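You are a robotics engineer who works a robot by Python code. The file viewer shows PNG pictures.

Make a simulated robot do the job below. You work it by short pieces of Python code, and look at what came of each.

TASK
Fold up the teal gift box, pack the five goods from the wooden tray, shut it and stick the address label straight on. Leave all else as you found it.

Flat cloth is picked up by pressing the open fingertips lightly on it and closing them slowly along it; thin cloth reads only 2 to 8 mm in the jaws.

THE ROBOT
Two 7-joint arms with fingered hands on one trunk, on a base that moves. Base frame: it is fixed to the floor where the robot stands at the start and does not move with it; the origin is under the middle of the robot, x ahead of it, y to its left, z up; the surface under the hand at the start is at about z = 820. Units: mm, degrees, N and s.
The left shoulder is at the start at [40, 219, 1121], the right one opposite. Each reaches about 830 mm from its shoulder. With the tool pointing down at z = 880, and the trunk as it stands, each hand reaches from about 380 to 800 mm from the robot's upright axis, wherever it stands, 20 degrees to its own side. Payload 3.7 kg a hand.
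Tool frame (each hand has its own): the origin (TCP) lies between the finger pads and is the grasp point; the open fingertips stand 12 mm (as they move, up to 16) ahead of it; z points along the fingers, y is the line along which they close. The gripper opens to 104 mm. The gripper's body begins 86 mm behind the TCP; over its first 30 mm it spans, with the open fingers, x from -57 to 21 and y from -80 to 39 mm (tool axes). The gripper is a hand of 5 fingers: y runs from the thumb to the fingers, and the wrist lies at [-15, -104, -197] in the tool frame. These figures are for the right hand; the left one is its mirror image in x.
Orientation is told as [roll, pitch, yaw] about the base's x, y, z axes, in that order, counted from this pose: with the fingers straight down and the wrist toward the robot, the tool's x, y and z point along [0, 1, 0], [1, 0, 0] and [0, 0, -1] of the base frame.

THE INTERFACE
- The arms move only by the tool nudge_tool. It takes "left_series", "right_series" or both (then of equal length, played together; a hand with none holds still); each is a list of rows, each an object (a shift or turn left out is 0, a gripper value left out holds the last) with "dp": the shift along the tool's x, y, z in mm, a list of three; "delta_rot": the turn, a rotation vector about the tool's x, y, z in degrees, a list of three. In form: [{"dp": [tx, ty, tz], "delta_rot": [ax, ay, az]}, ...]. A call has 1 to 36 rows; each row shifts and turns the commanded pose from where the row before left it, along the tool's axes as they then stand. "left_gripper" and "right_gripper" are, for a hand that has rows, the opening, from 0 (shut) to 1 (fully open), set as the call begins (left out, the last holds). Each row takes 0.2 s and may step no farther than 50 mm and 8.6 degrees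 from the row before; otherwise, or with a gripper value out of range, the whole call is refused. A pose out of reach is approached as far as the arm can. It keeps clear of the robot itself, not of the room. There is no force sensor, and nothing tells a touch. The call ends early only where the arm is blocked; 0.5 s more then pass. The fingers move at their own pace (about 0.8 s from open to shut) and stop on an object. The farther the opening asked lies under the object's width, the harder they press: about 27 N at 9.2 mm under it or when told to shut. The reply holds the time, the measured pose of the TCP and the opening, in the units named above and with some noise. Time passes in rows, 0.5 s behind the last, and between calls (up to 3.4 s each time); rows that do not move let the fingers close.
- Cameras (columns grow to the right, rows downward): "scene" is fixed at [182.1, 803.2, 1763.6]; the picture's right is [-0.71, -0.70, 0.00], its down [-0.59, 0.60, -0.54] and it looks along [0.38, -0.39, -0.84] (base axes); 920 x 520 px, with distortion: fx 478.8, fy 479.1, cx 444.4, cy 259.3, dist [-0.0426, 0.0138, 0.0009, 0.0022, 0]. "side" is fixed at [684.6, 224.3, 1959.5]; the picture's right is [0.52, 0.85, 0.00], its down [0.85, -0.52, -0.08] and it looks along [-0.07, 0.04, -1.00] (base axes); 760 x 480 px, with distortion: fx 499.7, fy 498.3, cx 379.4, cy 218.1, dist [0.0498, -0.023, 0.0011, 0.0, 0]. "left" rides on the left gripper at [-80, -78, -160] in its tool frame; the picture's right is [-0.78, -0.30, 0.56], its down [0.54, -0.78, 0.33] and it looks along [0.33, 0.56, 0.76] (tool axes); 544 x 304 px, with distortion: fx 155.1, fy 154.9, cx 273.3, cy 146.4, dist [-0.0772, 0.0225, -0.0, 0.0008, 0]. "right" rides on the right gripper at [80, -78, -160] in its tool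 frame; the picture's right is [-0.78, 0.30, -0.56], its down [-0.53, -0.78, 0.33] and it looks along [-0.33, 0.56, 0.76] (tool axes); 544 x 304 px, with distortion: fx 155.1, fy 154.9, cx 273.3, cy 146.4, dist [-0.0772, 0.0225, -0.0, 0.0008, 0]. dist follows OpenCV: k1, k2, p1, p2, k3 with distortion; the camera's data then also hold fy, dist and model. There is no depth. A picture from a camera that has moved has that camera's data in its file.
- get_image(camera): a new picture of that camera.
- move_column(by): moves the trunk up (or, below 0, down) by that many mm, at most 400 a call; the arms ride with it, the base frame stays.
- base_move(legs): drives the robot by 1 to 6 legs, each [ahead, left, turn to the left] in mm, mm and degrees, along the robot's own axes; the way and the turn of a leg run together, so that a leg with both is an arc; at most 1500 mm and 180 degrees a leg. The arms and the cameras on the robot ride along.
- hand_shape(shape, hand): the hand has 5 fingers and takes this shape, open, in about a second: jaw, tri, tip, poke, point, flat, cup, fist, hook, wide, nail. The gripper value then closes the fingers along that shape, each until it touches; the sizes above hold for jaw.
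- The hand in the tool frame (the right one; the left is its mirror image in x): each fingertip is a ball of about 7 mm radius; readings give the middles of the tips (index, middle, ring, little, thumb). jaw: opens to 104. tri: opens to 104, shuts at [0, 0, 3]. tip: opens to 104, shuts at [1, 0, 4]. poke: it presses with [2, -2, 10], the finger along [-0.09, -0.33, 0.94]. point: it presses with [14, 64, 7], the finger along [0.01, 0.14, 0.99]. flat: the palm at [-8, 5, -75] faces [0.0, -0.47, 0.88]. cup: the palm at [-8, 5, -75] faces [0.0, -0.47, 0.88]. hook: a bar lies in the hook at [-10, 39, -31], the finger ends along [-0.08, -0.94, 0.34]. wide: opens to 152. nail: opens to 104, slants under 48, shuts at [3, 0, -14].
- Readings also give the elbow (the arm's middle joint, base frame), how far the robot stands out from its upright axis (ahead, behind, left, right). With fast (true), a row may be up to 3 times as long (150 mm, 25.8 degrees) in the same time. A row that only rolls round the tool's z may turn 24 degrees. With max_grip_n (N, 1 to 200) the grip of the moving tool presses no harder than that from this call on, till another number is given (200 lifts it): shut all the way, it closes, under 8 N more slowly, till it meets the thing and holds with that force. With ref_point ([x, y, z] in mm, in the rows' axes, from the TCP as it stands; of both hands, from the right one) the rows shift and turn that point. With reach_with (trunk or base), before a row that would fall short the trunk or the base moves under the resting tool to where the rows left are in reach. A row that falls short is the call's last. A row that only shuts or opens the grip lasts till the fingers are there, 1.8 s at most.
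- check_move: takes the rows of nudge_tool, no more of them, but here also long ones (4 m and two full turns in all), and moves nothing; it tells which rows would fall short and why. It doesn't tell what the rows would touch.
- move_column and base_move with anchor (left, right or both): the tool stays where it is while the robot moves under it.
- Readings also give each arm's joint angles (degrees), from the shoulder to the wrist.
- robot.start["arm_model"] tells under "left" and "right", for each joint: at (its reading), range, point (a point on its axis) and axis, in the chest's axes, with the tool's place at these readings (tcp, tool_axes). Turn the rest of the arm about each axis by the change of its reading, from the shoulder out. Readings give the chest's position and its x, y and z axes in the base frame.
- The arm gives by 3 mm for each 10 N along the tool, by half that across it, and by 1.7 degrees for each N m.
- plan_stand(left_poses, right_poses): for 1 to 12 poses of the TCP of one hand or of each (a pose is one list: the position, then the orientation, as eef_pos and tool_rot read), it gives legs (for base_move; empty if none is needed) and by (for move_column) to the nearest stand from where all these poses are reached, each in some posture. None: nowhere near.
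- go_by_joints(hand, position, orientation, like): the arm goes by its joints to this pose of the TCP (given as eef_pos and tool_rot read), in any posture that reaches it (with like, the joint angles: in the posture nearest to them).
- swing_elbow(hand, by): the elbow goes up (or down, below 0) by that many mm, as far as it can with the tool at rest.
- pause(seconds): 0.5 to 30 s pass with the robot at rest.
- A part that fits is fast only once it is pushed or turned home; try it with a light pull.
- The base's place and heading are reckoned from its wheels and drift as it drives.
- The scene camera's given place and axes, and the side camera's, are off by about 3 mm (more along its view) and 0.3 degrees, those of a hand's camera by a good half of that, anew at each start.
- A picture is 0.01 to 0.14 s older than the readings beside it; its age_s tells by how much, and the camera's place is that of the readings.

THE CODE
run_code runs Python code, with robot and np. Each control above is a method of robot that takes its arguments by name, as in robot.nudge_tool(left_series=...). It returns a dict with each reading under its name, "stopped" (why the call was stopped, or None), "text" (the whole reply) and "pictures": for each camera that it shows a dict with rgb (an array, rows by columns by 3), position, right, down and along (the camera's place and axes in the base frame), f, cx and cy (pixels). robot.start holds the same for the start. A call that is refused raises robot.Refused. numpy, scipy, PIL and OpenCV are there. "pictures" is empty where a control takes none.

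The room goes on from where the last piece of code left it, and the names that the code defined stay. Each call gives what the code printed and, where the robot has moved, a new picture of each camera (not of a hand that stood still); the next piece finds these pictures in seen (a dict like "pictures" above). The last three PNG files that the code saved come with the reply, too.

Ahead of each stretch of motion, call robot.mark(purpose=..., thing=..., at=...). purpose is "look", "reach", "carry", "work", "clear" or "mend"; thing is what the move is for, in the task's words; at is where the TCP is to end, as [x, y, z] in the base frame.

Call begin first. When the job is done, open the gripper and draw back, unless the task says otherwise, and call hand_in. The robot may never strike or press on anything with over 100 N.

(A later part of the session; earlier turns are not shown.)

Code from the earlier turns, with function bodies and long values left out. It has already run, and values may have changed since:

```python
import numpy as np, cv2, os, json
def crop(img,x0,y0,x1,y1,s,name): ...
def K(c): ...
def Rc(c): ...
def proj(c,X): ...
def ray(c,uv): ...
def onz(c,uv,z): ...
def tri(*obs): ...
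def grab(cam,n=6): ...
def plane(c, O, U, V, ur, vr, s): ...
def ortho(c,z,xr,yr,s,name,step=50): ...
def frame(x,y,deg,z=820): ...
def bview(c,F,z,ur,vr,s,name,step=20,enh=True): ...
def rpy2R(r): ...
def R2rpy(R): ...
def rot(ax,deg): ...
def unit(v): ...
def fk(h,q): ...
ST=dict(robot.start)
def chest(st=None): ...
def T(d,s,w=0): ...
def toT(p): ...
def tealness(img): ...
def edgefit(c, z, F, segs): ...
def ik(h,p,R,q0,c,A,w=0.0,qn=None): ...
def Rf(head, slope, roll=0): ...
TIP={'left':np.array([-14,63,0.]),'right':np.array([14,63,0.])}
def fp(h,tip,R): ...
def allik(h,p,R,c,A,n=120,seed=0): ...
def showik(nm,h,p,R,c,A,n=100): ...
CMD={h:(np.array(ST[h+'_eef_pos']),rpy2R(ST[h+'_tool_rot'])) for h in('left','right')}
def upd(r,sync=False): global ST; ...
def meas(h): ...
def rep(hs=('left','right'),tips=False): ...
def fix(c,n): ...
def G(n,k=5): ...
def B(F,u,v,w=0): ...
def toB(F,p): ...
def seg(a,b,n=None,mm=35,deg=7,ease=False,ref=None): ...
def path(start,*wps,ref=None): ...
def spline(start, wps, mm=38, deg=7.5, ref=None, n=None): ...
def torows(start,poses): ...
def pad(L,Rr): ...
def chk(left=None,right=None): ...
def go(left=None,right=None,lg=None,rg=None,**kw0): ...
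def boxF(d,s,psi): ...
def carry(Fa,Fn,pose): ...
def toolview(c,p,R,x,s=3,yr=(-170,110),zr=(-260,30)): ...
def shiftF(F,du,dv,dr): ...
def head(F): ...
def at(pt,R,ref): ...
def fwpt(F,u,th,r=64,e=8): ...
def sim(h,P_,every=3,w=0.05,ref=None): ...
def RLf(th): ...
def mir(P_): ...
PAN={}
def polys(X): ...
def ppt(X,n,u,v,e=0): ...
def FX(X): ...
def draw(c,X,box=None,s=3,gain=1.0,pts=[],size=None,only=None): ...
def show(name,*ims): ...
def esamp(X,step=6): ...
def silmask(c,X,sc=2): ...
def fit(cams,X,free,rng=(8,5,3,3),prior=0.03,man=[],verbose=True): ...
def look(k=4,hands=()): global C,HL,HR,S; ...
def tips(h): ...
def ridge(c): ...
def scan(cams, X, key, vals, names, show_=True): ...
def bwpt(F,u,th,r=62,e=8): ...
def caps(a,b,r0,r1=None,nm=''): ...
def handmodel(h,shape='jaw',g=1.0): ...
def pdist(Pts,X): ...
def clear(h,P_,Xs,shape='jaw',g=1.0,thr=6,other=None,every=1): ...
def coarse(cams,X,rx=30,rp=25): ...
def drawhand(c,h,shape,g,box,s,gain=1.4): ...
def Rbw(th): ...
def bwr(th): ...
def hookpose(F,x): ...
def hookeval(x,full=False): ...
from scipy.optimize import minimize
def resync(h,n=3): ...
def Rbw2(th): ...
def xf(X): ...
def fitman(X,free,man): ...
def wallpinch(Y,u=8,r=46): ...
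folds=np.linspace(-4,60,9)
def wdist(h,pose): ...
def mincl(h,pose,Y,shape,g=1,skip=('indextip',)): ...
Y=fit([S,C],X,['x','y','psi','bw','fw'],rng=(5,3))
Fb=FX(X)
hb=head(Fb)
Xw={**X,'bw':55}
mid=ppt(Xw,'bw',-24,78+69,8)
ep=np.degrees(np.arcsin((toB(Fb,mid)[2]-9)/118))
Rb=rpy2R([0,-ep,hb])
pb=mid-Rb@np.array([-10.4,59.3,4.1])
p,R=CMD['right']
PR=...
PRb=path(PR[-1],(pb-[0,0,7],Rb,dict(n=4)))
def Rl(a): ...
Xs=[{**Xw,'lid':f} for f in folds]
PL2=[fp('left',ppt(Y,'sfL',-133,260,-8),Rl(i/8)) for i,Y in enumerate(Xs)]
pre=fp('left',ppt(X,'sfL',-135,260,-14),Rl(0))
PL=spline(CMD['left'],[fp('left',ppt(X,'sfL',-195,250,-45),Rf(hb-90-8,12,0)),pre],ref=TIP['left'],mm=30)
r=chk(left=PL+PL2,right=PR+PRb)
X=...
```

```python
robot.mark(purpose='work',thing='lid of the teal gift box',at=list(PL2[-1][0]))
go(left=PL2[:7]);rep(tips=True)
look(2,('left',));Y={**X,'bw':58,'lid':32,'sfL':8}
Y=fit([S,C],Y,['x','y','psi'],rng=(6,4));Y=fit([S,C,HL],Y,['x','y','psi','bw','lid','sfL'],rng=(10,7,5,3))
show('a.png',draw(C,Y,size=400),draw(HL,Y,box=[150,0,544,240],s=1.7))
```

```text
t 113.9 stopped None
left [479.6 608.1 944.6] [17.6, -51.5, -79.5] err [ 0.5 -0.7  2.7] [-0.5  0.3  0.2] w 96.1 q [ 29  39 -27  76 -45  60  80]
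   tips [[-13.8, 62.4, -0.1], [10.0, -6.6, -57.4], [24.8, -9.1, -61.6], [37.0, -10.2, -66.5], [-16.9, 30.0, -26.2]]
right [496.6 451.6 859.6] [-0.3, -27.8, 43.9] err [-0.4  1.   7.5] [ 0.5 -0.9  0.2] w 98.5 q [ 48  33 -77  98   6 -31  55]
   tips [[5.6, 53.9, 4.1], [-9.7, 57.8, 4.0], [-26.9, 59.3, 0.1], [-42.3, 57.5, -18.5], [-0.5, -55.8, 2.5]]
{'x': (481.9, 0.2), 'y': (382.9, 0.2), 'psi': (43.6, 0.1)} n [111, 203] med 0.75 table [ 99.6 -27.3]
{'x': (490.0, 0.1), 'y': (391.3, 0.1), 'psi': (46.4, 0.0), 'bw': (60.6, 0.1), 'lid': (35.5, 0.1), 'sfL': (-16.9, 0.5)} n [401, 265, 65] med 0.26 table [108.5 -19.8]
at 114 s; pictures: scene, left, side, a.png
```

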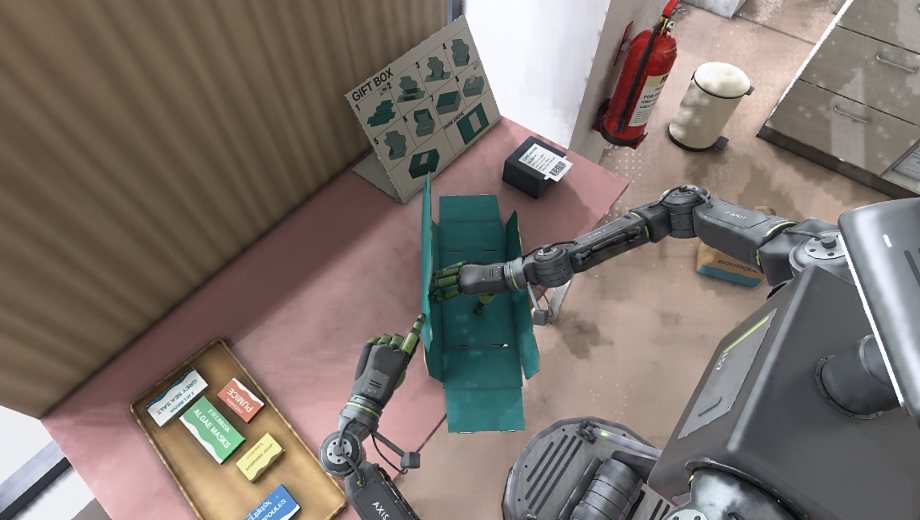

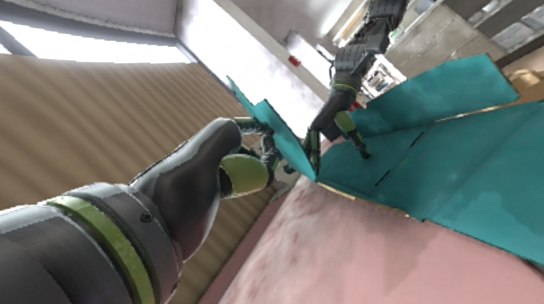

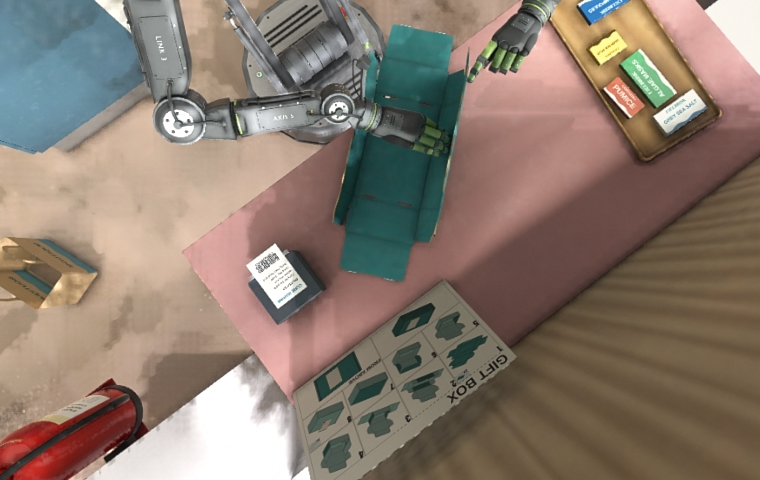

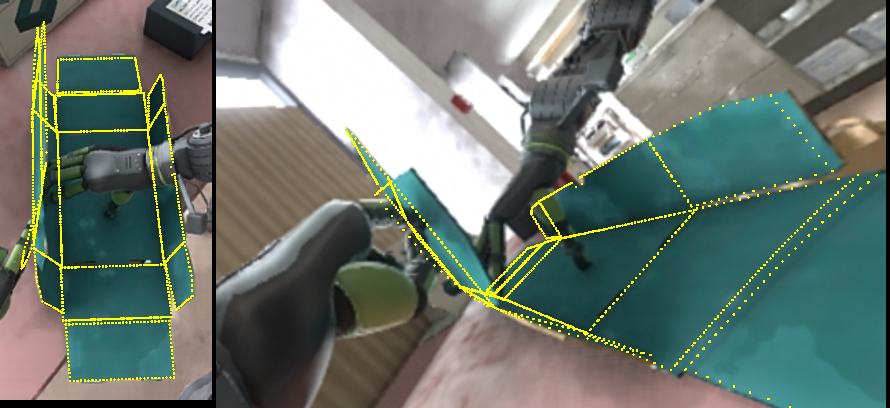

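```python
X={**Y,'sfL':10};Fb=FX(X);hb=head(Fb)
print(toB(Fb,tips('right')[1]),toB(Fb,tips('left')[0]))
PL=[fp('left',ppt({**X,'lid':f},'sfL',-135,260,-8),Rl(a)) for f,a in((44,.85),(52,1),(57,1))]
go(left=PL)
look(2);Y=fit([S,C],{**X,'lid':54,'bw':62},['x','y','psi','bw','lid'],rng=(10,7,5,3))
Fb=FX(Y)
PL=[fp('left',ppt({**Y,'lid':f,'sfL':0},'sfL',u,255,-9),Rl(1)) for f,u in((40,-137),(25,-142),(10,-152))]
go(left=PL);rep()
look(3,('left',));X=fit([S,C],{**Y,'lid':27,'sfL':3},['x','y','psi','bw','lid'],rng=(10,7,5,3));X=fit([S,C,HL],X,['x','y','psi','bw','lid','sfL'],rng=(4,3))
clear('left',[meas('left')],X,'point',thr=30);clear('right',[meas('right')],X,g=1,thr=8)
```

```text
[-24.75395338 100.75484609  63.06379926] [-130.69134708  114.54832642  170.89651688]
{'x': (489.7, 0.1), 'y': (391.5, 0.1), 'psi': (46.3, 0.0), 'bw': (60.0, 0.1), 'lid': (57.5, 0.2)} n [242, 254] med 0.19 table [108.3 -19.6]
t 116.1 stopped None
left [497.8 659.4 939.7] [24.1, -46.4, -85.7] err [-1.6 -1.4  2.8] [-0.4 -0.  -0. ] w 0.0 q [ 36  40 -28  65 -46  69  73]
right [496.1 452.7 858.5] [-0.2, -26.5, 43.7] err [-0.9  2.1  6.4] [-0.3  0.1  0.1] w 103.1 q [ 50  33 -78  98   9 -32  54]
{'x': (489.7, 0.1), 'y': (391.4, 0.1), 'psi': (46.3, 0.0), 'bw': (55.1, 0.2), 'lid': (25.6, 0.3)} n [259, 218] med 0.32 table [108.3 -19.6]
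{'x': (489.7, 0.1), 'y': (391.6, 0.1), 'psi': (46.3, 0.0), 'bw': (56.4, 0.2), 'lid': (23.9, 0.3), 'sfL': (0.7, 0.3)} n [259, 221, 43] med 0.3 table [108.3 -19.5]
l 0 indextip-sfL 11
r 0 thumbtip-fl 1; middletip-bw 4; thumbtip-table 3
at 116 s; pictures: scene, right, left, side
```

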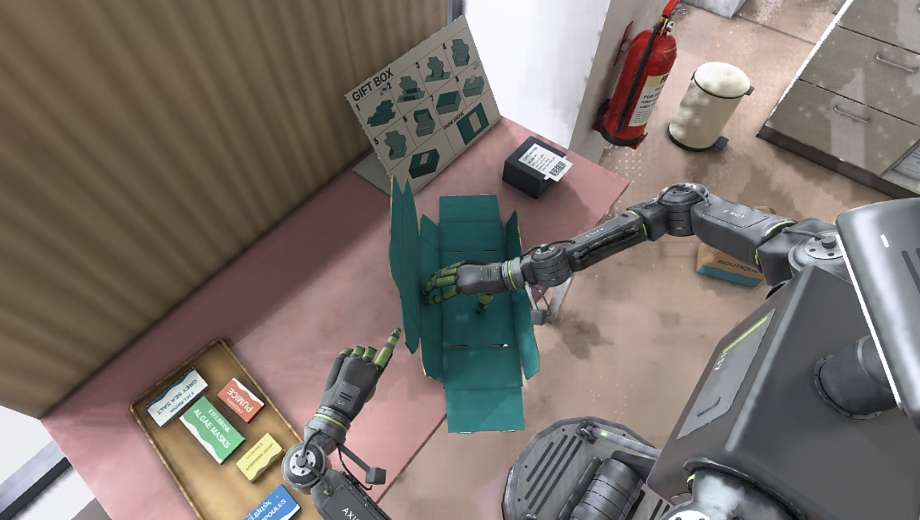

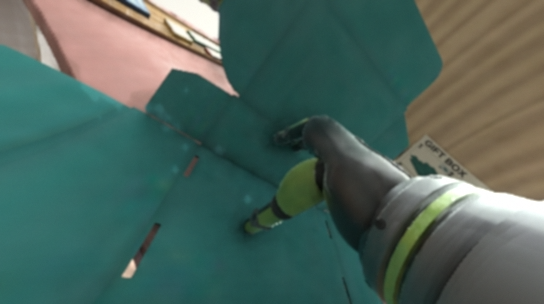

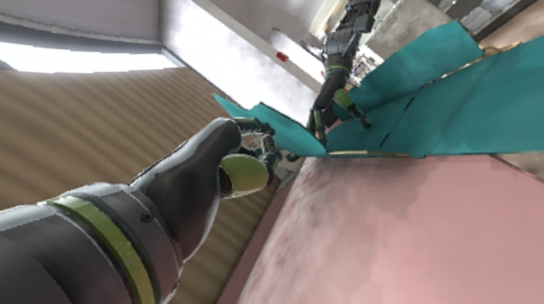

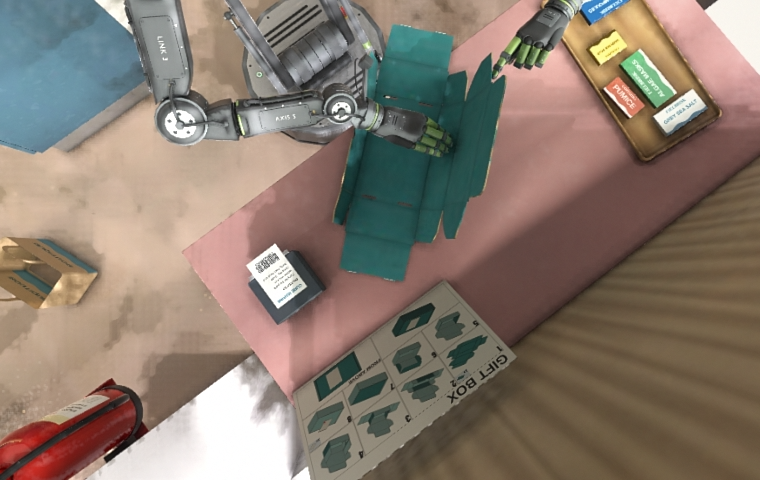

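```python
X.update(bw=56,lid=25,sfL=0);Fb=FX(X);hb=head(Fb)
Rh=rpy2R([0,-0.8,hb+10]);ph=B(Fb,22,-6,4)
p,R=CMD['right']
PR=spline((p,R),[(p+[0,0,20]-4*Fb[2],R),(B(Fb,15,0,36),rpy2R([0,-6,hb+8])),(ph+[0,0,20],Rh)]);PR+=path(PR[-1],(ph,Rh,dict(n=3)))
clear('right',PR[:-2],X,g=1,thr=5)
def earpt(Y,n,l,r,e=8):
    s=1 if n[-1]=='R' else -1;return ppt(Y,n,s*(122.5+l),(78+r)*(1 if n[0]=='b' else -1),-e)
phis=np.linspace(-8,124,13)
Xb=[{**X,'beL':max(f,0),'bw':np.interp(f,[0,25,60,100,124],[56,66,65,57,54])} for f in phis]
def Reb(f): 
    a=np.clip(f/124,0,1);return Rf(hb-90-10+32*a,36+12*a,5-25*a)
PB=[fp('left',earpt({**Y,'beL':f},'beL',54,30+6*np.clip(f/60,0,1)),Reb(f)) for f,Y in zip(phis,Xb)]
PL=spline(CMD['left'],[fp('left',B(Fb,-178,150,85),Rf(hb-90-14,26,10)),PB[0]],ref=TIP['left'],mm=30)
print('approach');clear('left',PL,X,'point',thr=2)
print('back ear');clear('left',PB,Xb,'point',thr=-0.5,other=([(ph,Rh)],'jaw',1))
X2={**X,'beL':62}
ph2=np.linspace(-16,132,14)
Xf=[{**X2,'feL':max(f,-6),'fw':np.interp(f,[0,25,60,100,132],[76,84,82,75,71])} for f in ph2]
def Ref(f):
    a=np.clip(f/132,0,1);return Rf(hb-90+14-34*a,56-4*a,-20+25*a)
PF=[fp('left',earpt({**Y,'feL':f},'feL',56,30),Ref(f)) for f,Y in zip(ph2,Xf)]
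PM=spline(PB[-1],[fp('left',earpt({**X,'beL':85},'beL',58,38),Reb(110)),fp('left',B(Fb,-185,25,52),Rf(hb-90+18,52,-20)),fp('left',B(Fb,-222,-70,45),Ref(0)),fp('left',B(Fb,-208,-118,36),Ref(0)),PF[0]],ref=TIP['left'],mm=32)
print('between');clear('left',PM[2:],X2,'point',thr=4)
print('front ear');clear('left',PF,Xf,'point',thr=-0.5,other=([(ph,Rh)],'jaw',1))
print([round(wdist('left',q)) for q in (PL+PB+PM+PF)[::4]])
r=chk(left=PL+PB+PM+PF,right=PR)
```

```text
r 5 middletip-fl 5
approach
l 5 index-beL -3
back ear
l 0 index-beL -6
l 1 index-beL -10
l 2 index-beL -5
between
l 7 index-feL -5
front ear
l 0 index-feL -5
l 1 index-feL -9
l 2 index-feL -9
l 3 index-feL -4
l 4 index-feL -1
[531, 483, 429, 350, 325, 296, 225, 250, 254, 306, 366]
left hand would fall short: row 21, 22, 23 (row 21: joint 4 at its end (1 is at the shoulder); short by 11.0 mm and 0.0 degrees; another posture of the arm reaches the last pose; with reach_with the robot looks for a place from which the rows are in reach)
left fingertips at the last pose, as now bent (base frame): [[393.0, 422.0, 867.0], [383.0, 504.0, 911.0], [395.0, 512.0, 916.0], [406.0, 519.0, 921.0], [374.0, 455.0, 887.0]]
right fingertips at the last pose, as now bent (base frame): [[526.0, 420.0, 822.0], [545.0, 419.0, 822.0], [557.0, 407.0, 826.0], [568.0, 395.0, 845.0], [467.0, 321.0, 822.0]]
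at 116 s; pictures: scene, side
```

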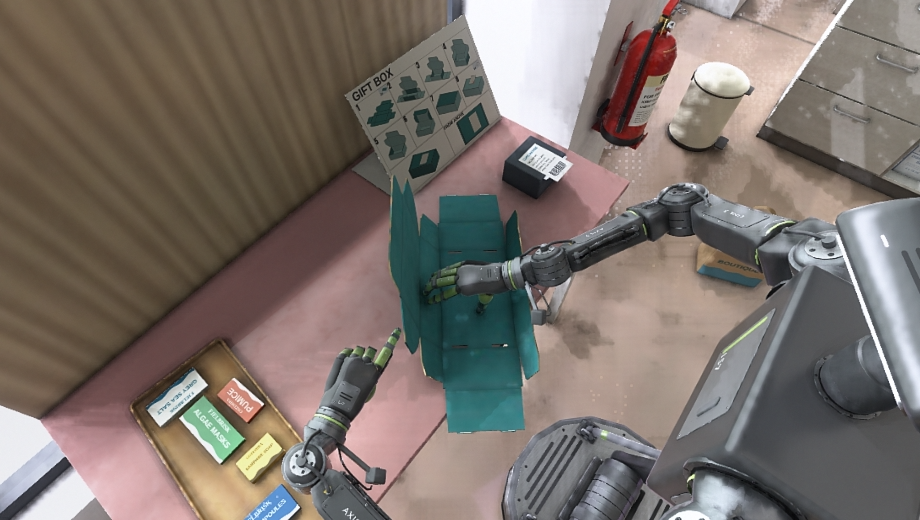

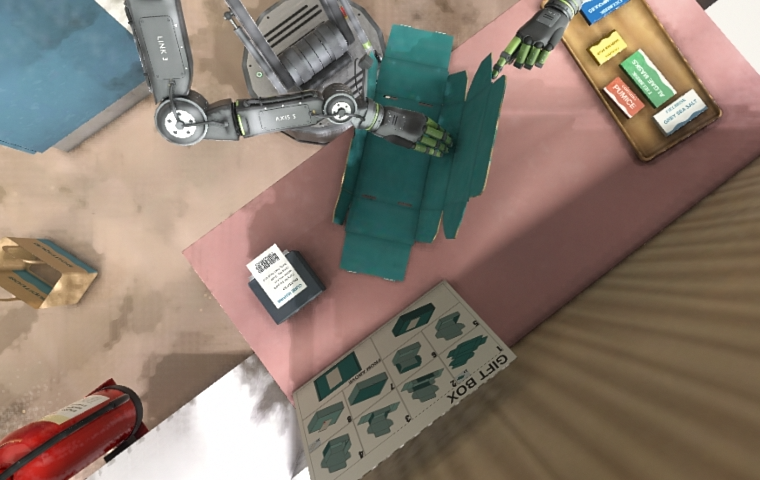

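```python
def bestR(h,tip,Ys,prev,shape='point',want=4,dmin=285,dmax=570,other=None,ref=None,g=1,skip=('indextip',),w=0.02):
    A,nm=handmodel(h,shape,g);k=~np.isin(nm,skip);ref=TIP[h] if ref is None else ref
    k&=np.linalg.norm(A[:,:3]-ref,axis=1)>13
    if other:
        A2,_=handmodel('left' if h=='right' else 'right',other[1],other[2]);W2=other[0][0]+A2[:,:3]@other[0][1].T
    def ev(x):
        R=Rf(*x);p=tip-R@ref;W=p+A[:,:3]@R.T;m=min(min((d-A[:,3])[k].min() for d in pdist(W,Y).values()) for Y in Ys)
        mo=((np.linalg.norm(W[:,None]-W2,axis=2)-A2[:,3]).min(1)-A[:,3]).min() if other else 99
        return m,wdist(h,(p,R)),mo
    def f(x):
        m,d,mo=ev(x);return max(0,want-m)**2+max(0,dmin-d)**2*.05+max(0,d-dmax)**2*.05+max(0,22-mo)**2*.5+w*np.sum((np.array(x)-prev)**2)
    x0=np.array(prev,float);r=minimize(f,x0,method='Nelder-Mead',options=dict(initial_simplex=np.vstack([x0,x0+np.diag([12,-12,15])]),maxfev=90))
    return r.x,np.round(ev(r.x),1)
oth=((ph,Rh),'jaw',1)
prev=[hb-90-25,25,5]
for f,bw,r_ in((0,56,42),(30,66,38),(60,65,36),(90,60,36),(124,54,36)):
    Y={**X,'beL':f,'bw':bw};prev,e=bestR('left',earpt(Y,'beL',56,r_),[Y],prev,other=oth);print('be',f,np.round(prev-[hb-90,0,0]),e)
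prev=[hb-90+25,22,-10]
for f,fw in((-6,76),(30,84),(60,82),(95,75),(132,71)):
    Y={**X2,'feL':f,'fw':fw};prev,e=bestR('left',earpt(Y,'feL',56,32),[Y],prev,other=oth);print('fe',f,np.round(prev-[hb-90,0,0]),e)
```

```text
be 0 [-34.  22.  -6.] [  0.9 571.4 173.7]
be 30 [-34.  22.  -6.] [  7.3 538.5 163. ]
be 60 [-34.  22.  -6.] [  9.4 522.6 144.4]
be 90 [-32.  21.  -7.] [  4.  522.2 118.3]
be 124 [-19.  14. -14.] [  3.8 505.7  85.9]
fe -6 [36. 16. -8.] [  2.9 376.7 159.2]
fe 30 [37. 17. -7.] [  4.  361.5 157. ]
fe 60 [37. 18. -7.] [  4.  361.1 147.7]
fe 95 [37. 18. -7.] [  8.9 368.7 122.1]
fe 132 [32. 20. -4.] [  3.9 373.3  89.7]
at 116 s; pictures: none, as the robot has not moved
```

```python
def Reb(f): 
    a=np.clip(f/124,0,1);return Rf(hb-90-32+34*a**1.3,24+10*a,-6-10*a)
PB=[fp('left',earpt({**Y,'beL':f},'beL',56,43-7*np.clip(f/50,0,1)),Reb(f)) for f,Y in zip(phis,Xb)]
PL=spline(CMD['left'],[fp('left',B(Fb,-175,152,85),Rf(hb-90-26,20,5)),PB[0]],ref=TIP['left'],mm=30)
print('approach');clear('left',PL,X,'point',thr=2)
print('back ear');clear('left',PB,Xb,'point',thr=-0.5,other=([(ph,Rh)],'jaw',1))
def Ref(f):
    a=np.clip(f/132,0,1);return Rf(hb-90+34-26*a,19+15*a,-8+8*a)
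PF=[fp('left',earpt({**Y,'feL':f},'feL',57,34),Ref(f)) for f,Y in zip(ph2,Xf)]
PM=spline(PB[-1],[fp('left',earpt({**X,'beL':85},'beL',58,38),Reb(124)),fp('left',B(Fb,-185,22,54),Rf(hb-90+12,30,-12)),fp('left',B(Fb,-224,-68,50),Rf(hb-90+24,24,-10)),fp('left',B(Fb,-208,-120,40),Ref(0)),PF[0]],ref=TIP['left'],mm=32)
print('between');clear('left',PM[2:],X2,'point',thr=4)
print('front ear');clear('left',PF,Xf,'point',thr=-0.5,other=([(ph,Rh)],'jaw',1))
print([round(wdist('left',q)) for q in (PL+PB+PM+PF)[::4]])
r=chk(left=PL+PB+PM+PF,right=PR)
if 'short' not in r['text']:
    robot.mark(purpose='reach',thing='back left ear of the teal gift box',at=list(PB[0][0]))
    go(left=PL,right=PR);rep()
    look(2);Y=fit([S,C],X,['x','y','psi','bw','lid'],rng=(6,4,3))
```

```text
approach
l 5 thenar-table -0
back ear
between
front ear
[549, 570, 533, 452, 400, 347, 297, 362, 338, 324, 331]
every row is in reach
left fingertips at the last pose, as now bent (base frame): [[393.0, 421.0, 871.0], [335.0, 492.0, 887.0], [340.0, 507.0, 890.0], [344.0, 519.0, 894.0], [356.0, 442.0, 879.0]]
right fingertips at the last pose, as now bent (base frame): [[526.0, 420.0, 822.0], [545.0, 419.0, 822.0], [557.0, 407.0, 826.0], [568.0, 395.0, 845.0], [467.0, 321.0, 822.0]]
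t 118.3 stopped None
left [434.9 644.2 808.9] [-7.3, -38.9, -68.6] err [-2.1 -2.5  1.9] [-0.1  0.2  0.1] w 0.0 q [ 34  36 -38  52 -50  75  80]
right [503.1 373.9 831.7] [0.0, -2.1, 56.3] err [1.7 1.9 7.7] [ 1.1 -0.7  0. ] w 95.4 q [  82   33 -112   87   75  -24   13]
{'x': (489.5, 0.1), 'y': (391.6, 0.1), 'psi': (46.4, 0.0), 'bw': (56.5, 0.2), 'lid': (23.9, 0.3)} n [219, 219] med 0.3 table [108.1 -19.5]
at 119 s; pictures: scene, right, left, side
```

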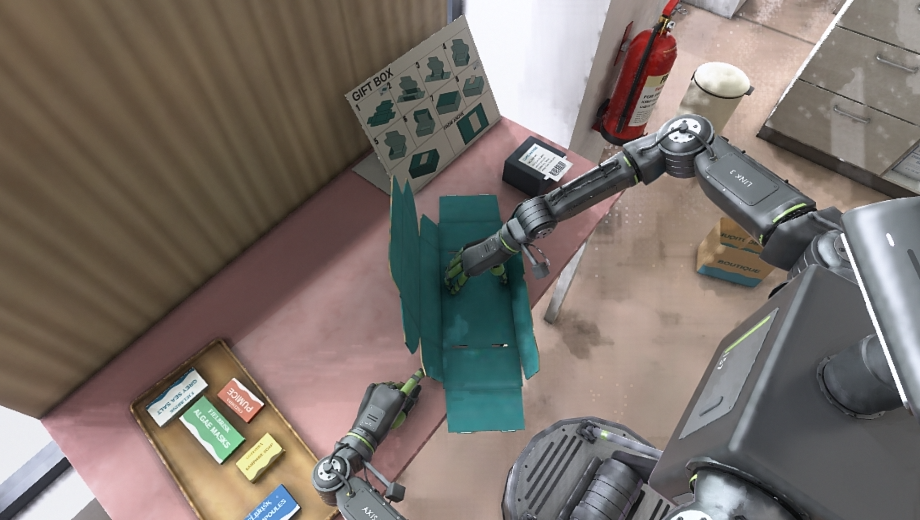

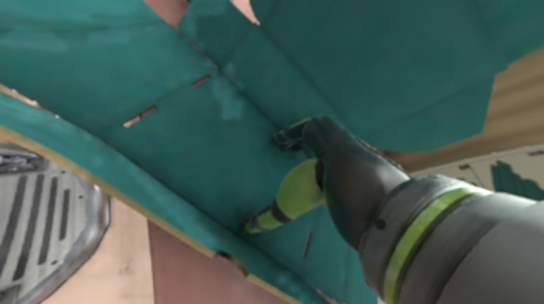

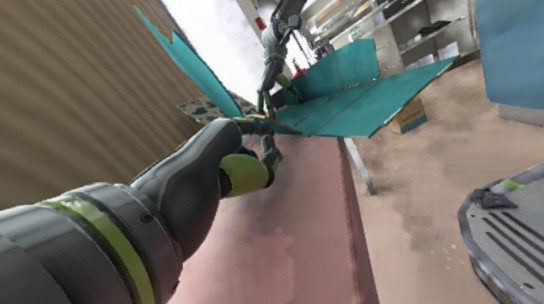

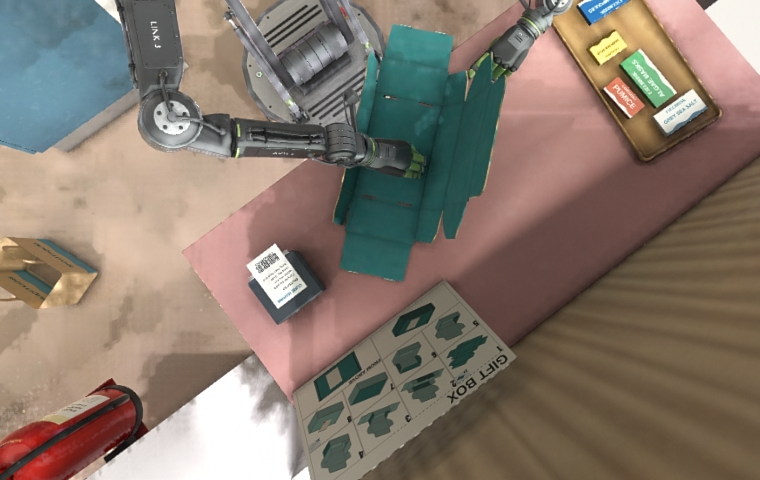

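```python
PB[1]=(PB[1][0]+[0,0,2],PB[1][1])
robot.mark(purpose='work',thing='back left ear of the teal gift box',at=list(PB[-1][0]))
go(left=PB[1:]);rep(tips=True)
look(3,('left','right'));Y=fit([S,C],{**X,'beL':120},['x','y','psi','bw','lid'],rng=(12,8,5,3))
Y['beL']=scan([S,C,HR],Y,'beL',np.arange(60,150,2.),['beL'])
show('a.png',draw(C,Y,box=[370,270,560,450],s=2.6,only=['beL','bw']),draw(HR,Y,box=[60,0,330,170],s=2.6,only=['beL','bw'],gain=1.5))
```

```text
t 122.8 stopped None
left [413.4 535.5 850.4] [-14.9, -27.5, -25.5] err [-2.5 -1.3  2.5] [-0.1 -0.2  0.1] w 0.0 q [   6   33  -25  110 -127   35  172]
   tips [[-13.6, 61.8, 1.1], [10.0, -6.6, -57.4], [24.8, -9.1, -61.6], [37.0, -10.2, -66.5], [-16.9, 30.0, -26.2]]
right [504.4 373.8 832.9] [-0.2, -2.0, 56.5] err [3.  1.8 8.9] [ 0.9 -0.8  0.2] w 93.8 q [  82   33 -112   87   75  -25   13]
   tips [[6.0, 59.2, 2.7], [-10.7, 57.6, 3.9], [-26.9, 59.3, 0.1], [-42.3, 57.5, -18.5], [0.4, -59.0, 1.3]]
{'x': (490.4, 0.1), 'y': (391.3, 0.1), 'psi': (46.2, 0.0), 'bw': (62.8, 0.3), 'lid': (26.7, 0.3)} n [230, 186] med 0.42 table [109.  -19.8]
beL 126.0 per cam [np.float64(128.0), np.float64(124.0), np.float64(126.0)]
at 124 s; pictures: scene, left, side, a.png
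```

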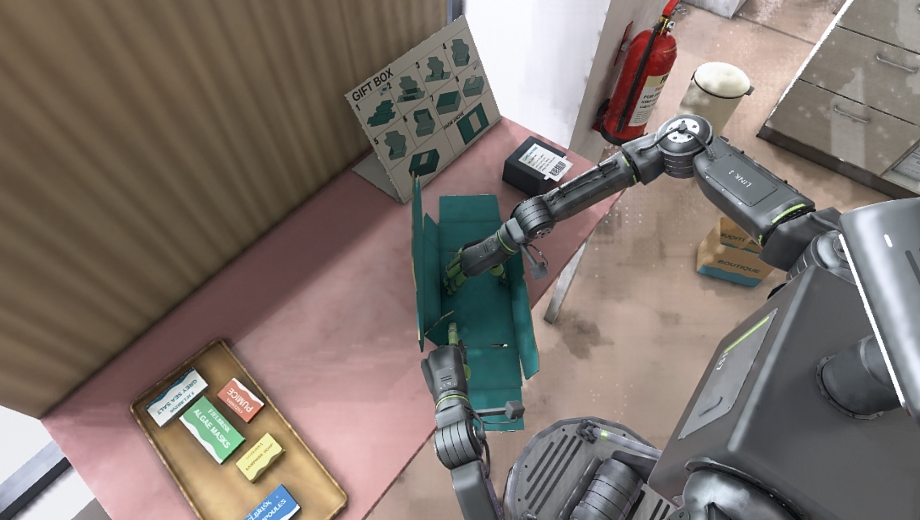

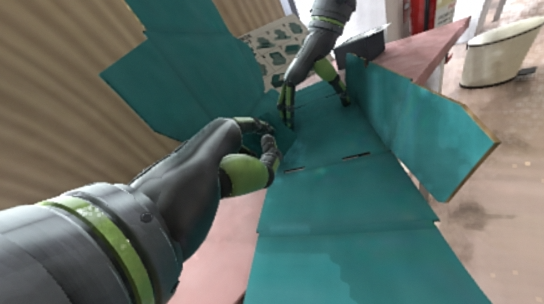

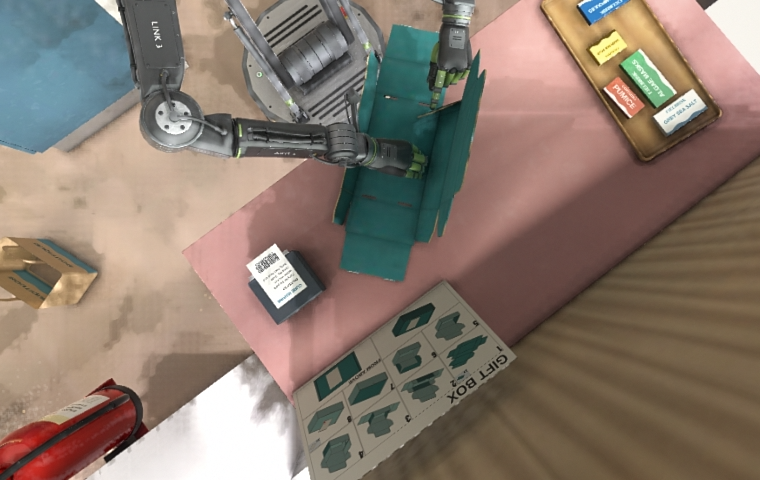

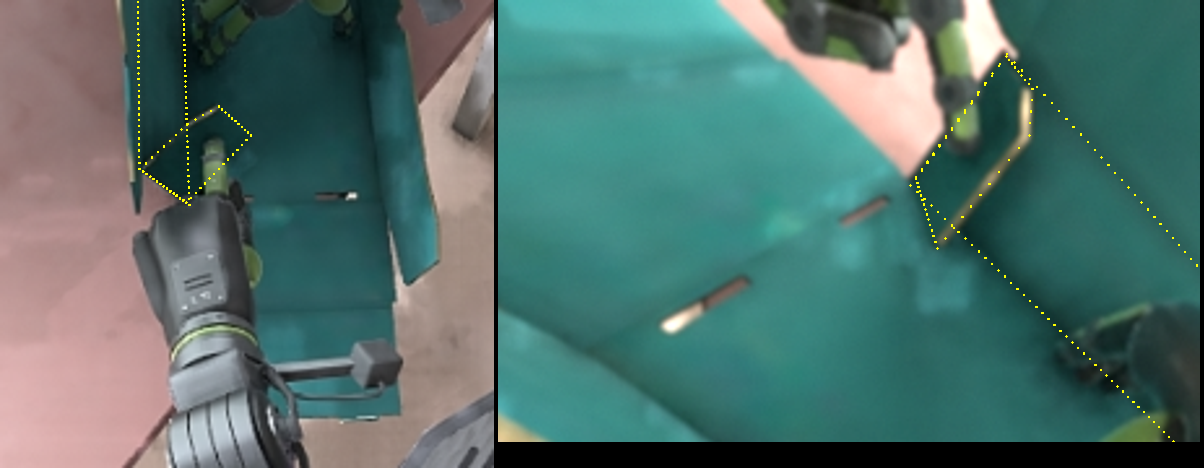

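```python
CMD['left']=(CMD['left'][0]+[-1.8,-1.2,2.2],CMD['left'][1])
PM=spline(CMD['left'],[fp('left',earpt({**X,'beL':85,'bw':62},'beL',58,38),Reb(124)),fp('left',B(Fb,-185,22,54),Rf(hb-90+12,30,-12)),fp('left',B(Fb,-224,-68,50),Rf(hb-90+24,24,-10)),fp('left',B(Fb,-208,-120,40),Ref(0)),PF[0]],ref=TIP['left'],mm=32)
r=chk(left=PM+PF[1:])
if 'short' not in r['text']:
    robot.mark(purpose='reach',thing='front left ear of the teal gift box',at=list(PF[0][0]))
    go(left=PM);rep(['left'])
    look(2,('right',));X=fit([S,C],{**Y,'beL':65},['x','y','psi','bw','lid'],rng=(8,5,3));X['beL']=scan([S,C,HR],X,'beL',np.arange(30,110,2.),['beL'])
```

```text
every row is in reach
left fingertips at the last pose, as now bent (base frame): [[394.0, 423.0, 868.0], [336.0, 493.0, 884.0], [342.0, 508.0, 887.0], [346.0, 520.0, 891.0], [358.0, 443.0, 876.0]]
t 130.5 stopped None
left [245.6 447.4 802.6] [-10.7, -43.6, 0.6] err [ 1.7 -0.  -0.5] [-0.2 -0.1  0.3] w 96.1 q [ -38   10  -35  115 -110  -23  109]
{'x': (490.0, 0.1), 'y': (392.0, 0.1), 'psi': (46.3, 0.0), 'bw': (62.1, 0.2), 'lid': (24.3, 0.3)} n [236, 231] med 0.26 table [108.6 -19.1]
beL 72.0 per cam [np.float64(106.0), np.float64(72.0), np.float64(106.0)]
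at 131 s; pictures: scene, left, side
```

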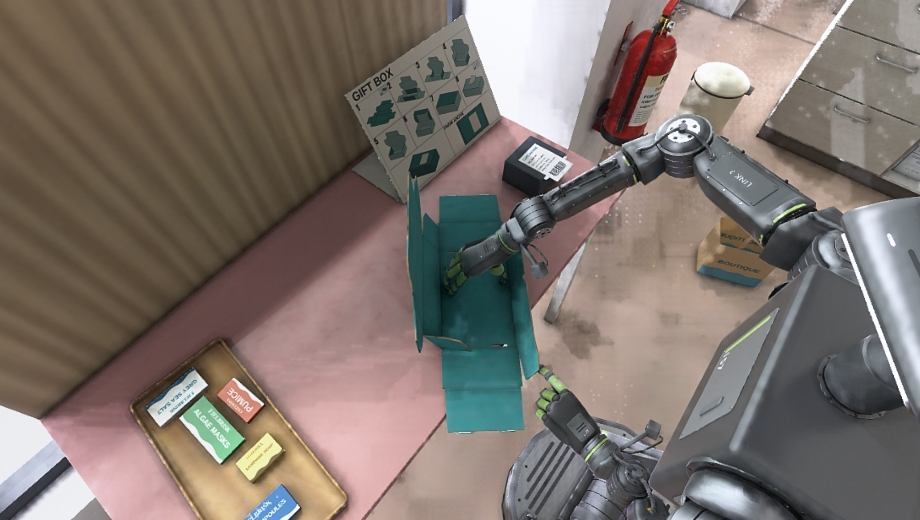

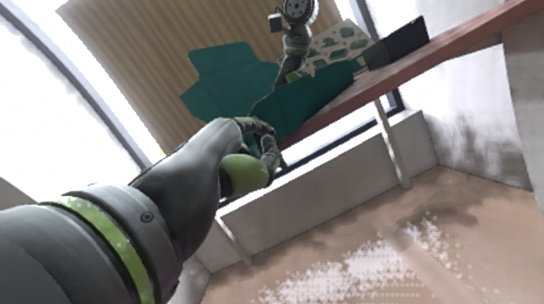

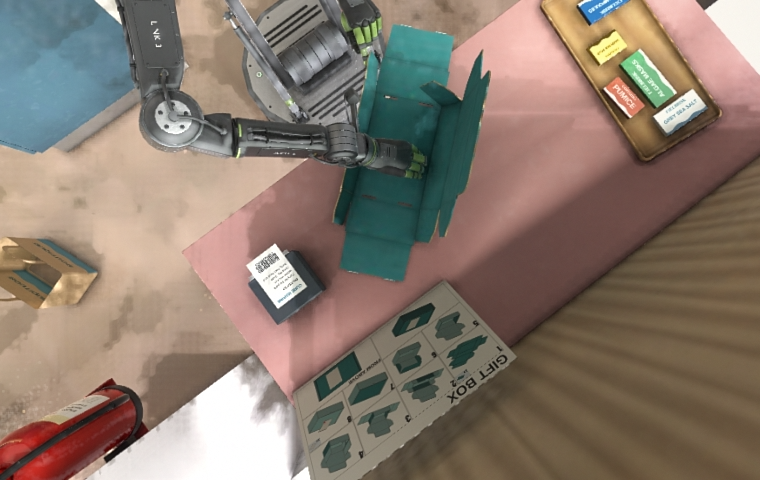

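```python
Fb=FX(X);hb=head(Fb)
def Rlift(a): return Rf(hb-90+50-25*a,-4+16*a,-10)
def owpt(Y,s,al,r,v,e=8):
    n='owR' if s>0 else 'owL';return ppt({**Y,n:al},n,s*(124.5+r),v,-e)
X3={**X,'feL':72}
P0=fp('left',owpt(X3,-1,-9,66,-48),Rlift(0))
PM=spline(PF[-1],[fp('left',earpt({**X,'feL':90},'feL',58,36),Ref(120)),fp('left',B(Fb,-186,-62,50),Rf(hb-90+30,22,-6)),fp('left',B(Fb,-212,-104,12),Rf(hb-90+44,6,-10)),fp('left',B(Fb,-208,-92,-22),Rlift(0)),P0],ref=TIP['left'],mm=30)
clear('left',PM[2:],X3,'point',thr=5);print([round(wdist('left',q)) for q in PM[::2]])
als=np.linspace(0,88,10)
PU=[fp('left',owpt(X3,-1,a,66,-48+30*a/88),Rlift(a/88)) for a in als]
clear('left',PU,[{**X3,'owL':a,'beL':max(72,a),'feL':max(72,a)} for a in als],'point',thr=-0.5)
r=chk(left=PF[1:]+PM+PU)
if 'short' not in r['text']:
    robot.mark(purpose='work',thing='front left ear of the teal gift box',at=list(PF[-1][0]))
    go(left=PF[1:]);rep(['left'])
    look(2,('right',));Y=fit([S,C],{**X,'feL':130},['x','y','psi'],rng=(6,4,3));Y['fw']=scan([S,C],Y,'fw',np.arange(55,95,1.),['fw','feR']);scan([S,C,HR],Y,'feL',np.arange(90,160,2.),['feL'])
    robot.mark(purpose='reach',thing='left side wall of the teal gift box',at=list(P0[0]))
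    go(left=PM);rep()
    look(3,('right','left'));X=fit([S,C],X3,['x','y','psi','bw','lid'],rng=(6,4,3));X['fw']=scan([S,C],X,'fw',np.arange(55,95,1.),['fw','feR']);X['feL']=scan([S,C,HR],X,'feL',np.arange(40,100,2.),['feL'])
    show('a.png',draw(HR,X,box=[0,0,330,304],s=2,only=['beL','feL','owL','iwL'],gain=1.5))
```

```text
l 8 index-owL 4; index-brL 3; index-iwL 3
[330, 312, 325, 402, 502, 514]
l 0 index-owL -5; index-brL -7; index-iwL -8
l 1 index-owL -2; index-brL -3; index-iwL -4
every row is in reach
left fingertips at the last pose, as now bent (base frame): [[380.0, 472.0, 886.0], [302.0, 517.0, 864.0], [301.0, 533.0, 863.0], [300.0, 546.0, 863.0], [339.0, 479.0, 879.0]]
t 136.6 stopped None
left [357.8 466.3 837.2] [-0.3, -29.4, -35.6] err [ 0.3  0.6 -0.8] [-0.3 -0.  -0. ] w 0.1 q [ 19  43 -62 120  -6 -31  48]
{'x': (490.1, 0.1), 'y': (392.2, 0.1), 'psi': (46.2, 0.0)} n [204, 185] med 0.28 table [108.8 -18.9]
fw 69.0 per cam [np.float64(92.0), np.float64(69.0)]
feL 132.0 per cam [np.float64(134.0), np.float64(132.0), np.float64(132.0)]
t 141.1 stopped None
left [296.  488.2 744.1] [-24.5, -65.3, 28.0] err [-0.  -0.7  1. ] [ 0.  -0.  -0.1] w 96.0 q [ -13   11  -52   73 -125  -72  142]
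right [503.8 372.7 831.9] [-0.3, -1.5, 56.6] err [2.4 0.7 7.9] [ 0.4 -0.6  0.3] w 91.6 q [  82   33 -112   87   76  -25   12]
{'x': (490.3, 0.1), 'y': (392.4, 0.1), 'psi': (46.2, 0.0), 'bw': (62.5, 0.2), 'lid': (23.8, 0.3)} n [216, 198] med 0.23 table [109.  -18.7]
fw 69.0 per cam [np.float64(77.0), np.float64(69.0)]
feL 70.0 per cam [np.float64(70.0), np.float64(70.0), np.float64(70.0)]
at 143 s; pictures: scene, left, side, a.png
```

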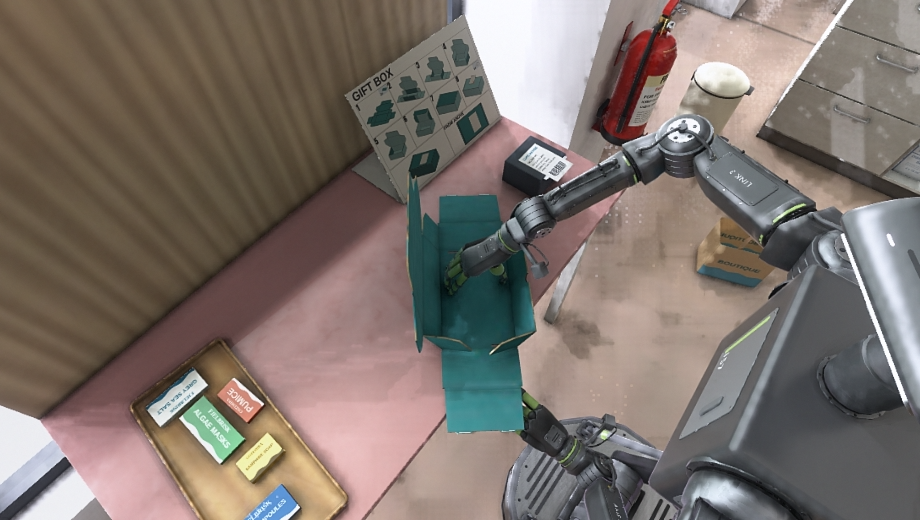

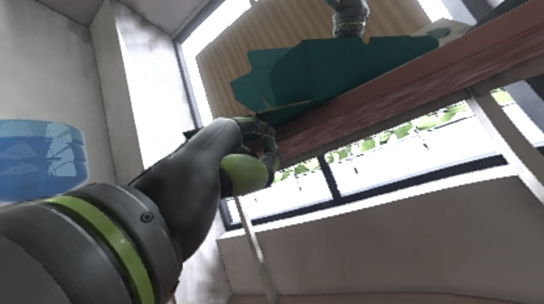

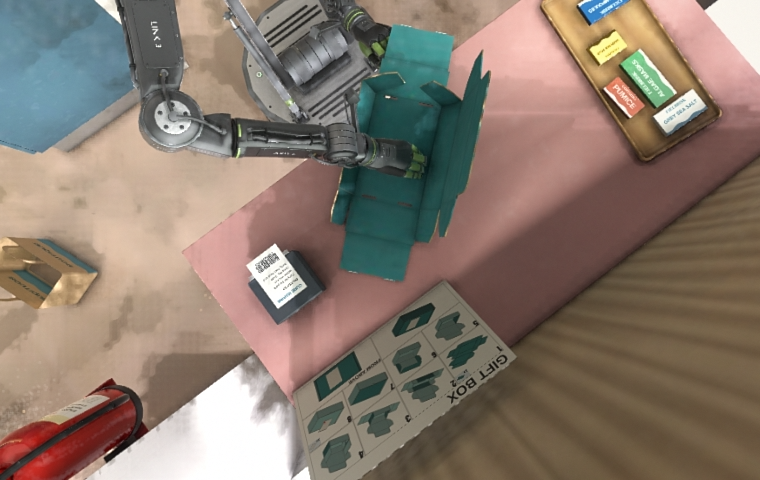

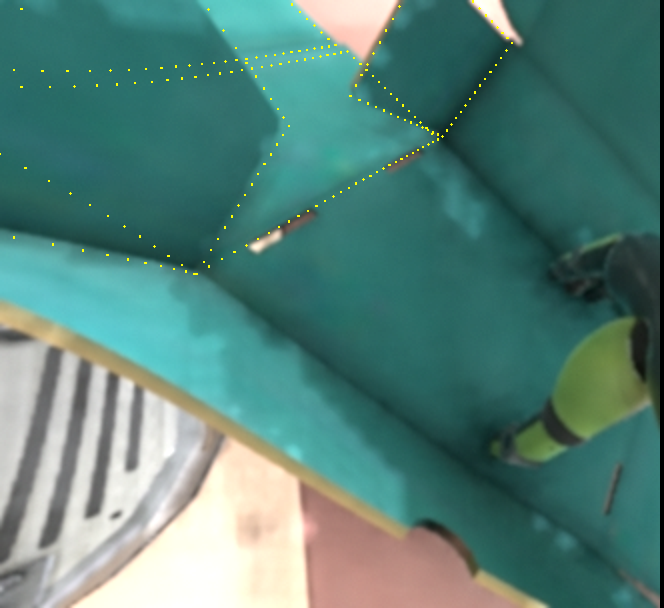

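```python
Fb=FX(X);hb=head(Fb);X3=dict(X)
PU=[fp('left',owpt(X3,-1,a,66,-48+40*a/88,7),Rlift(a/88)) for a in np.linspace(0,88,11)]
robot.mark(purpose='work',thing='left side wall of the teal gift box',at=list(PU[-1][0]))
go(left=PU);rep(tips=True)
look(3,('right','left'));Y=fit([S,C],{**X,'owL':85,'feL':88,'beL':88},['x','y','psi','bw','lid','owL'],rng=(8,5,3));Y['fw']=scan([S,C],Y,'fw',np.arange(50,95,1.),['fw','feR'])
show('a.png',draw(HR,Y,box=[0,0,330,304],s=1.8,only=['beL','feL','owL','iwL'],gain=1.5),draw(C,Y,box=[380,280,570,460],s=3,only=['beL','feL','owL','iwL']))
```

```text
t 145.4 stopped None
left [351.7 496.2 838. ] [-15.6, -50.4, -4.5] err [-0.1  0.4  1.9] [-0.2 -0.4  0.1] w 0.1 q [-12  30 -40 113 -88 -24 113]
   tips [[-14.5, 66.1, -1.4], [10.0, -6.6, -57.4], [24.8, -9.1, -61.6], [37.0, -10.2, -66.5], [-16.9, 30.0, -26.2]]
right [503.9 373.1 832. ] [-0.3, -1.6, 56.6] err [2.5 1.1 8. ] [ 0.5 -0.7  0.3] w 91.8 q [  82   33 -112   87   76  -25   12]
   tips [[6.0, 59.2, 2.7], [-10.4, 58.8, 4.0], [-26.9, 59.3, 0.1], [-42.3, 57.5, -18.5], [0.7, -57.3, 0.3]]
{'x': (490.3, 0.1), 'y': (392.3, 0.1), 'psi': (46.3, 0.0), 'bw': (62.2, 0.2), 'lid': (24.1, 0.3), 'owL': (77.9, 0.8)} n [202, 230] med 0.24 table [109.  -18.8]
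fw 67.0 per cam [np.float64(69.0), np.float64(67.0)]
at 147 s; pictures: scene, left, side, a.png
```

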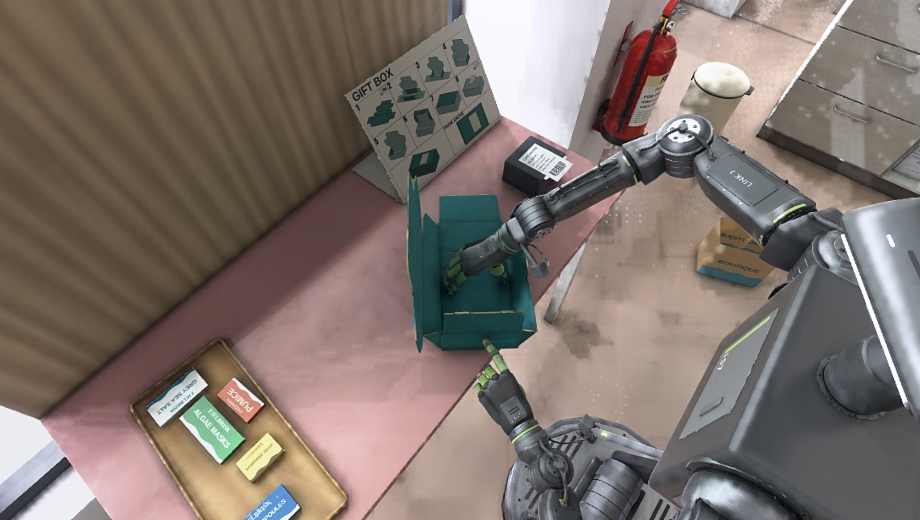

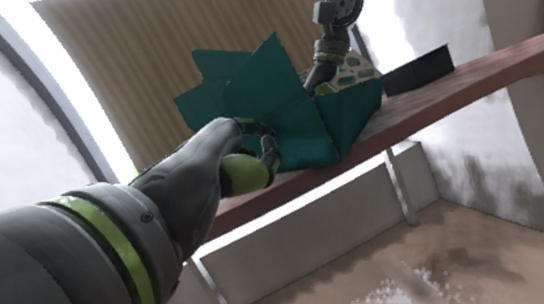

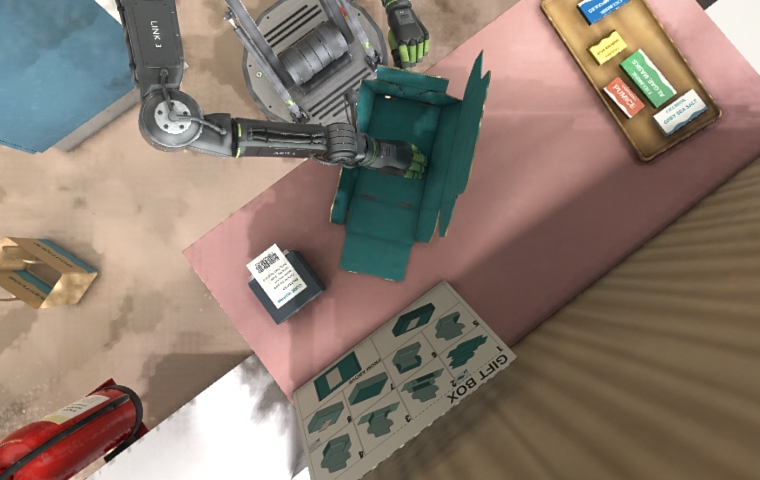

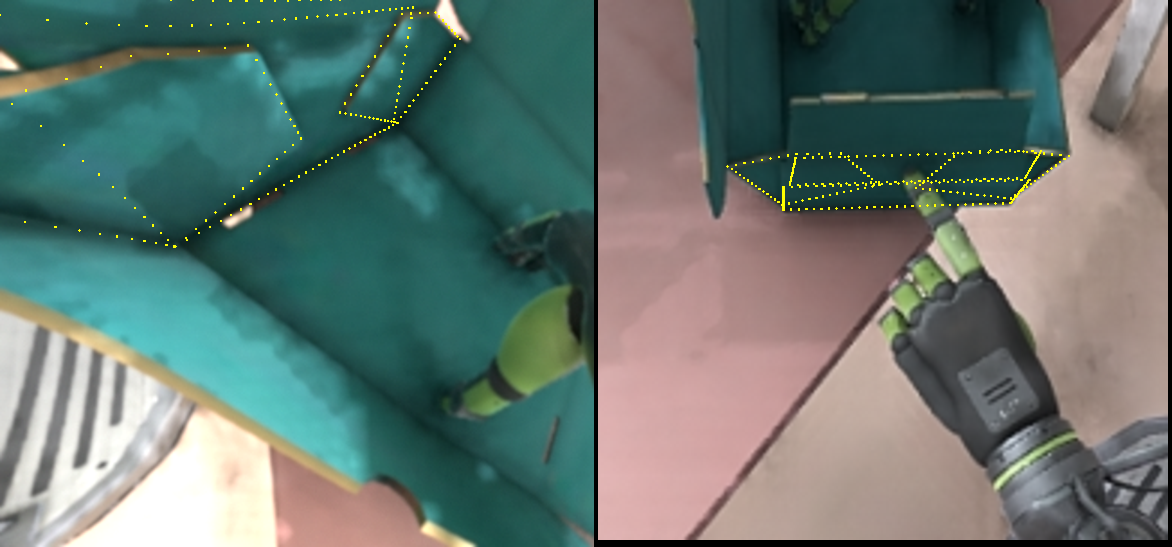

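```python
look(4,('left','right'))
Y={**Y,'owL':88}
print(PAN)
show('a.png',draw(S,Y,size=620,gain=1.2),draw(C,Y,size=620,gain=1.2))
show('b.png',draw(HL,Y,box=[0,0,544,304],s=2.6,gain=1.3))
show('c.png',draw(HR,Y,box=[0,0,544,304],s=2.6,gain=1.3))
rep(tips=True)
```

```text
{'fl': (None, None, None, [(-124.5, -78), (124.5, -78), (124.5, 78), (-124.5, 78)]), 'fw': ('fl', (0, -78), (-1, 0), [(-123, -78), (-123, -158), (-11, -158), (-7, -149), (7, -149), (11, -158), (123, -158), (123, -78)]), 'bw': ('fl', (0, 78), (1, 0), [(123, 78), (123, 160), (-123, 160), (-123, 78)]), 'lid': ('bw', (0, 160), (1, 0), [(114, 160), (114, 314.5), (-114, 314.5), (-114, 160)]), 'tf': ('lid', (0, 314.5), (1, 0), [(110, 314.5), (110, 372), (103, 385), (90, 390.5), (-90, 390.5), (-103, 385), (-110, 372), (-110, 314.5)]), 'feR': ('fw', (122.5, 0), (0, -1), [(122.5, -82), (122.5, -157), (172, -154), (197.5, -142), (197.5, -82)]), 'beR': ('bw', (122.5, 0), (0, -1), [(122.5, 83), (197.5, 84), (197.5, 143), (172, 156), (122.5, 159)]), 'sfR': ('lid', (114, 0), (0, -1), [(114, 163), (134, 170), (153, 185), (171, 206), (186.5, 231), (186.5, 285), (114, 309)]), 'owR': ('fl', (124.5, 0), (0, -1), [(124.5, -79.5), (206.5, -79.5), (206.5, 79.5), (124.5, 79.5)]), 'brR': ('owR', (206.5, 0), (0, -1), [(206.5, -76), (212.5, -76), (212.5, 76), (206.5, 76)]), 'iwR': ('brR', (212.5, 0), (0, -1), [(212.5, -75.5), (292.5, -72.5), (292.5, 72.5), (212.5, 75.5)]), 'feL': ('fw', (-122.5, 0), (0, 1), [(-197.5, -82), (-197.5, -142), (-172, -154), (-122.5, -157), (-122.5, -82)]), 'beL': ('bw', (-122.5, 0), (0, 1), [(-122.5, 159), (-172, 156), (-197.5, 143), (-197.5, 84), (-122.5, 83)]), 'sfL': ('lid', (-114, 0), (0, 1), [(-114, 309), (-186.5, 285), (-186.5, 231), (-171, 206), (-153, 185), (-134, 170), (-114, 163)]), 'owL':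 ('fl', (-124.5, 0), (0, 1), [(-124.5, 79.5), (-206.5, 79.5), (-206.5, -79.5), (-124.5, -79.5)]), 'brL': ('owL', (-206.5, 0), (0, 1), [(-206.5, 76), (-212.5, 76), (-212.5, -76), (-206.5, -76)]), 'iwL': ('brL', (-212.5, 0), (0, 1), [(-212.5, 75.5), (-292.5, 72.5), (-292.5, -72.5), (-212.5, -75.5)])}
t 145.4 stopped None
left [351.7 496.2 838. ] [-15.6, -50.4, -4.5] err [-0.1  0.4  1.9] [-0.2 -0.4  0.1] w 0.1 q [-12  30 -40 113 -88 -24 113]
   tips [[-14.5, 66.1, -1.4], [10.0, -6.6, -57.4], [24.8, -9.1, -61.6], [37.0, -10.2, -66.5], [-16.9, 30.0, -26.2]]
right [503.9 373.1 832. ] [-0.3, -1.6, 56.6] err [2.5 1.1 8. ] [ 0.5 -0.7  0.3] w 91.8 q [  82   33 -112   87   76  -25   12]
   tips [[6.0, 59.2, 2.7], [-10.4, 58.8, 4.0], [-26.9, 59.3, 0.1], [-42.3, 57.5, -18.5], [0.7, -57.3, 0.3]]
at 151 s; pictures: a.png, b.png, c.png
```

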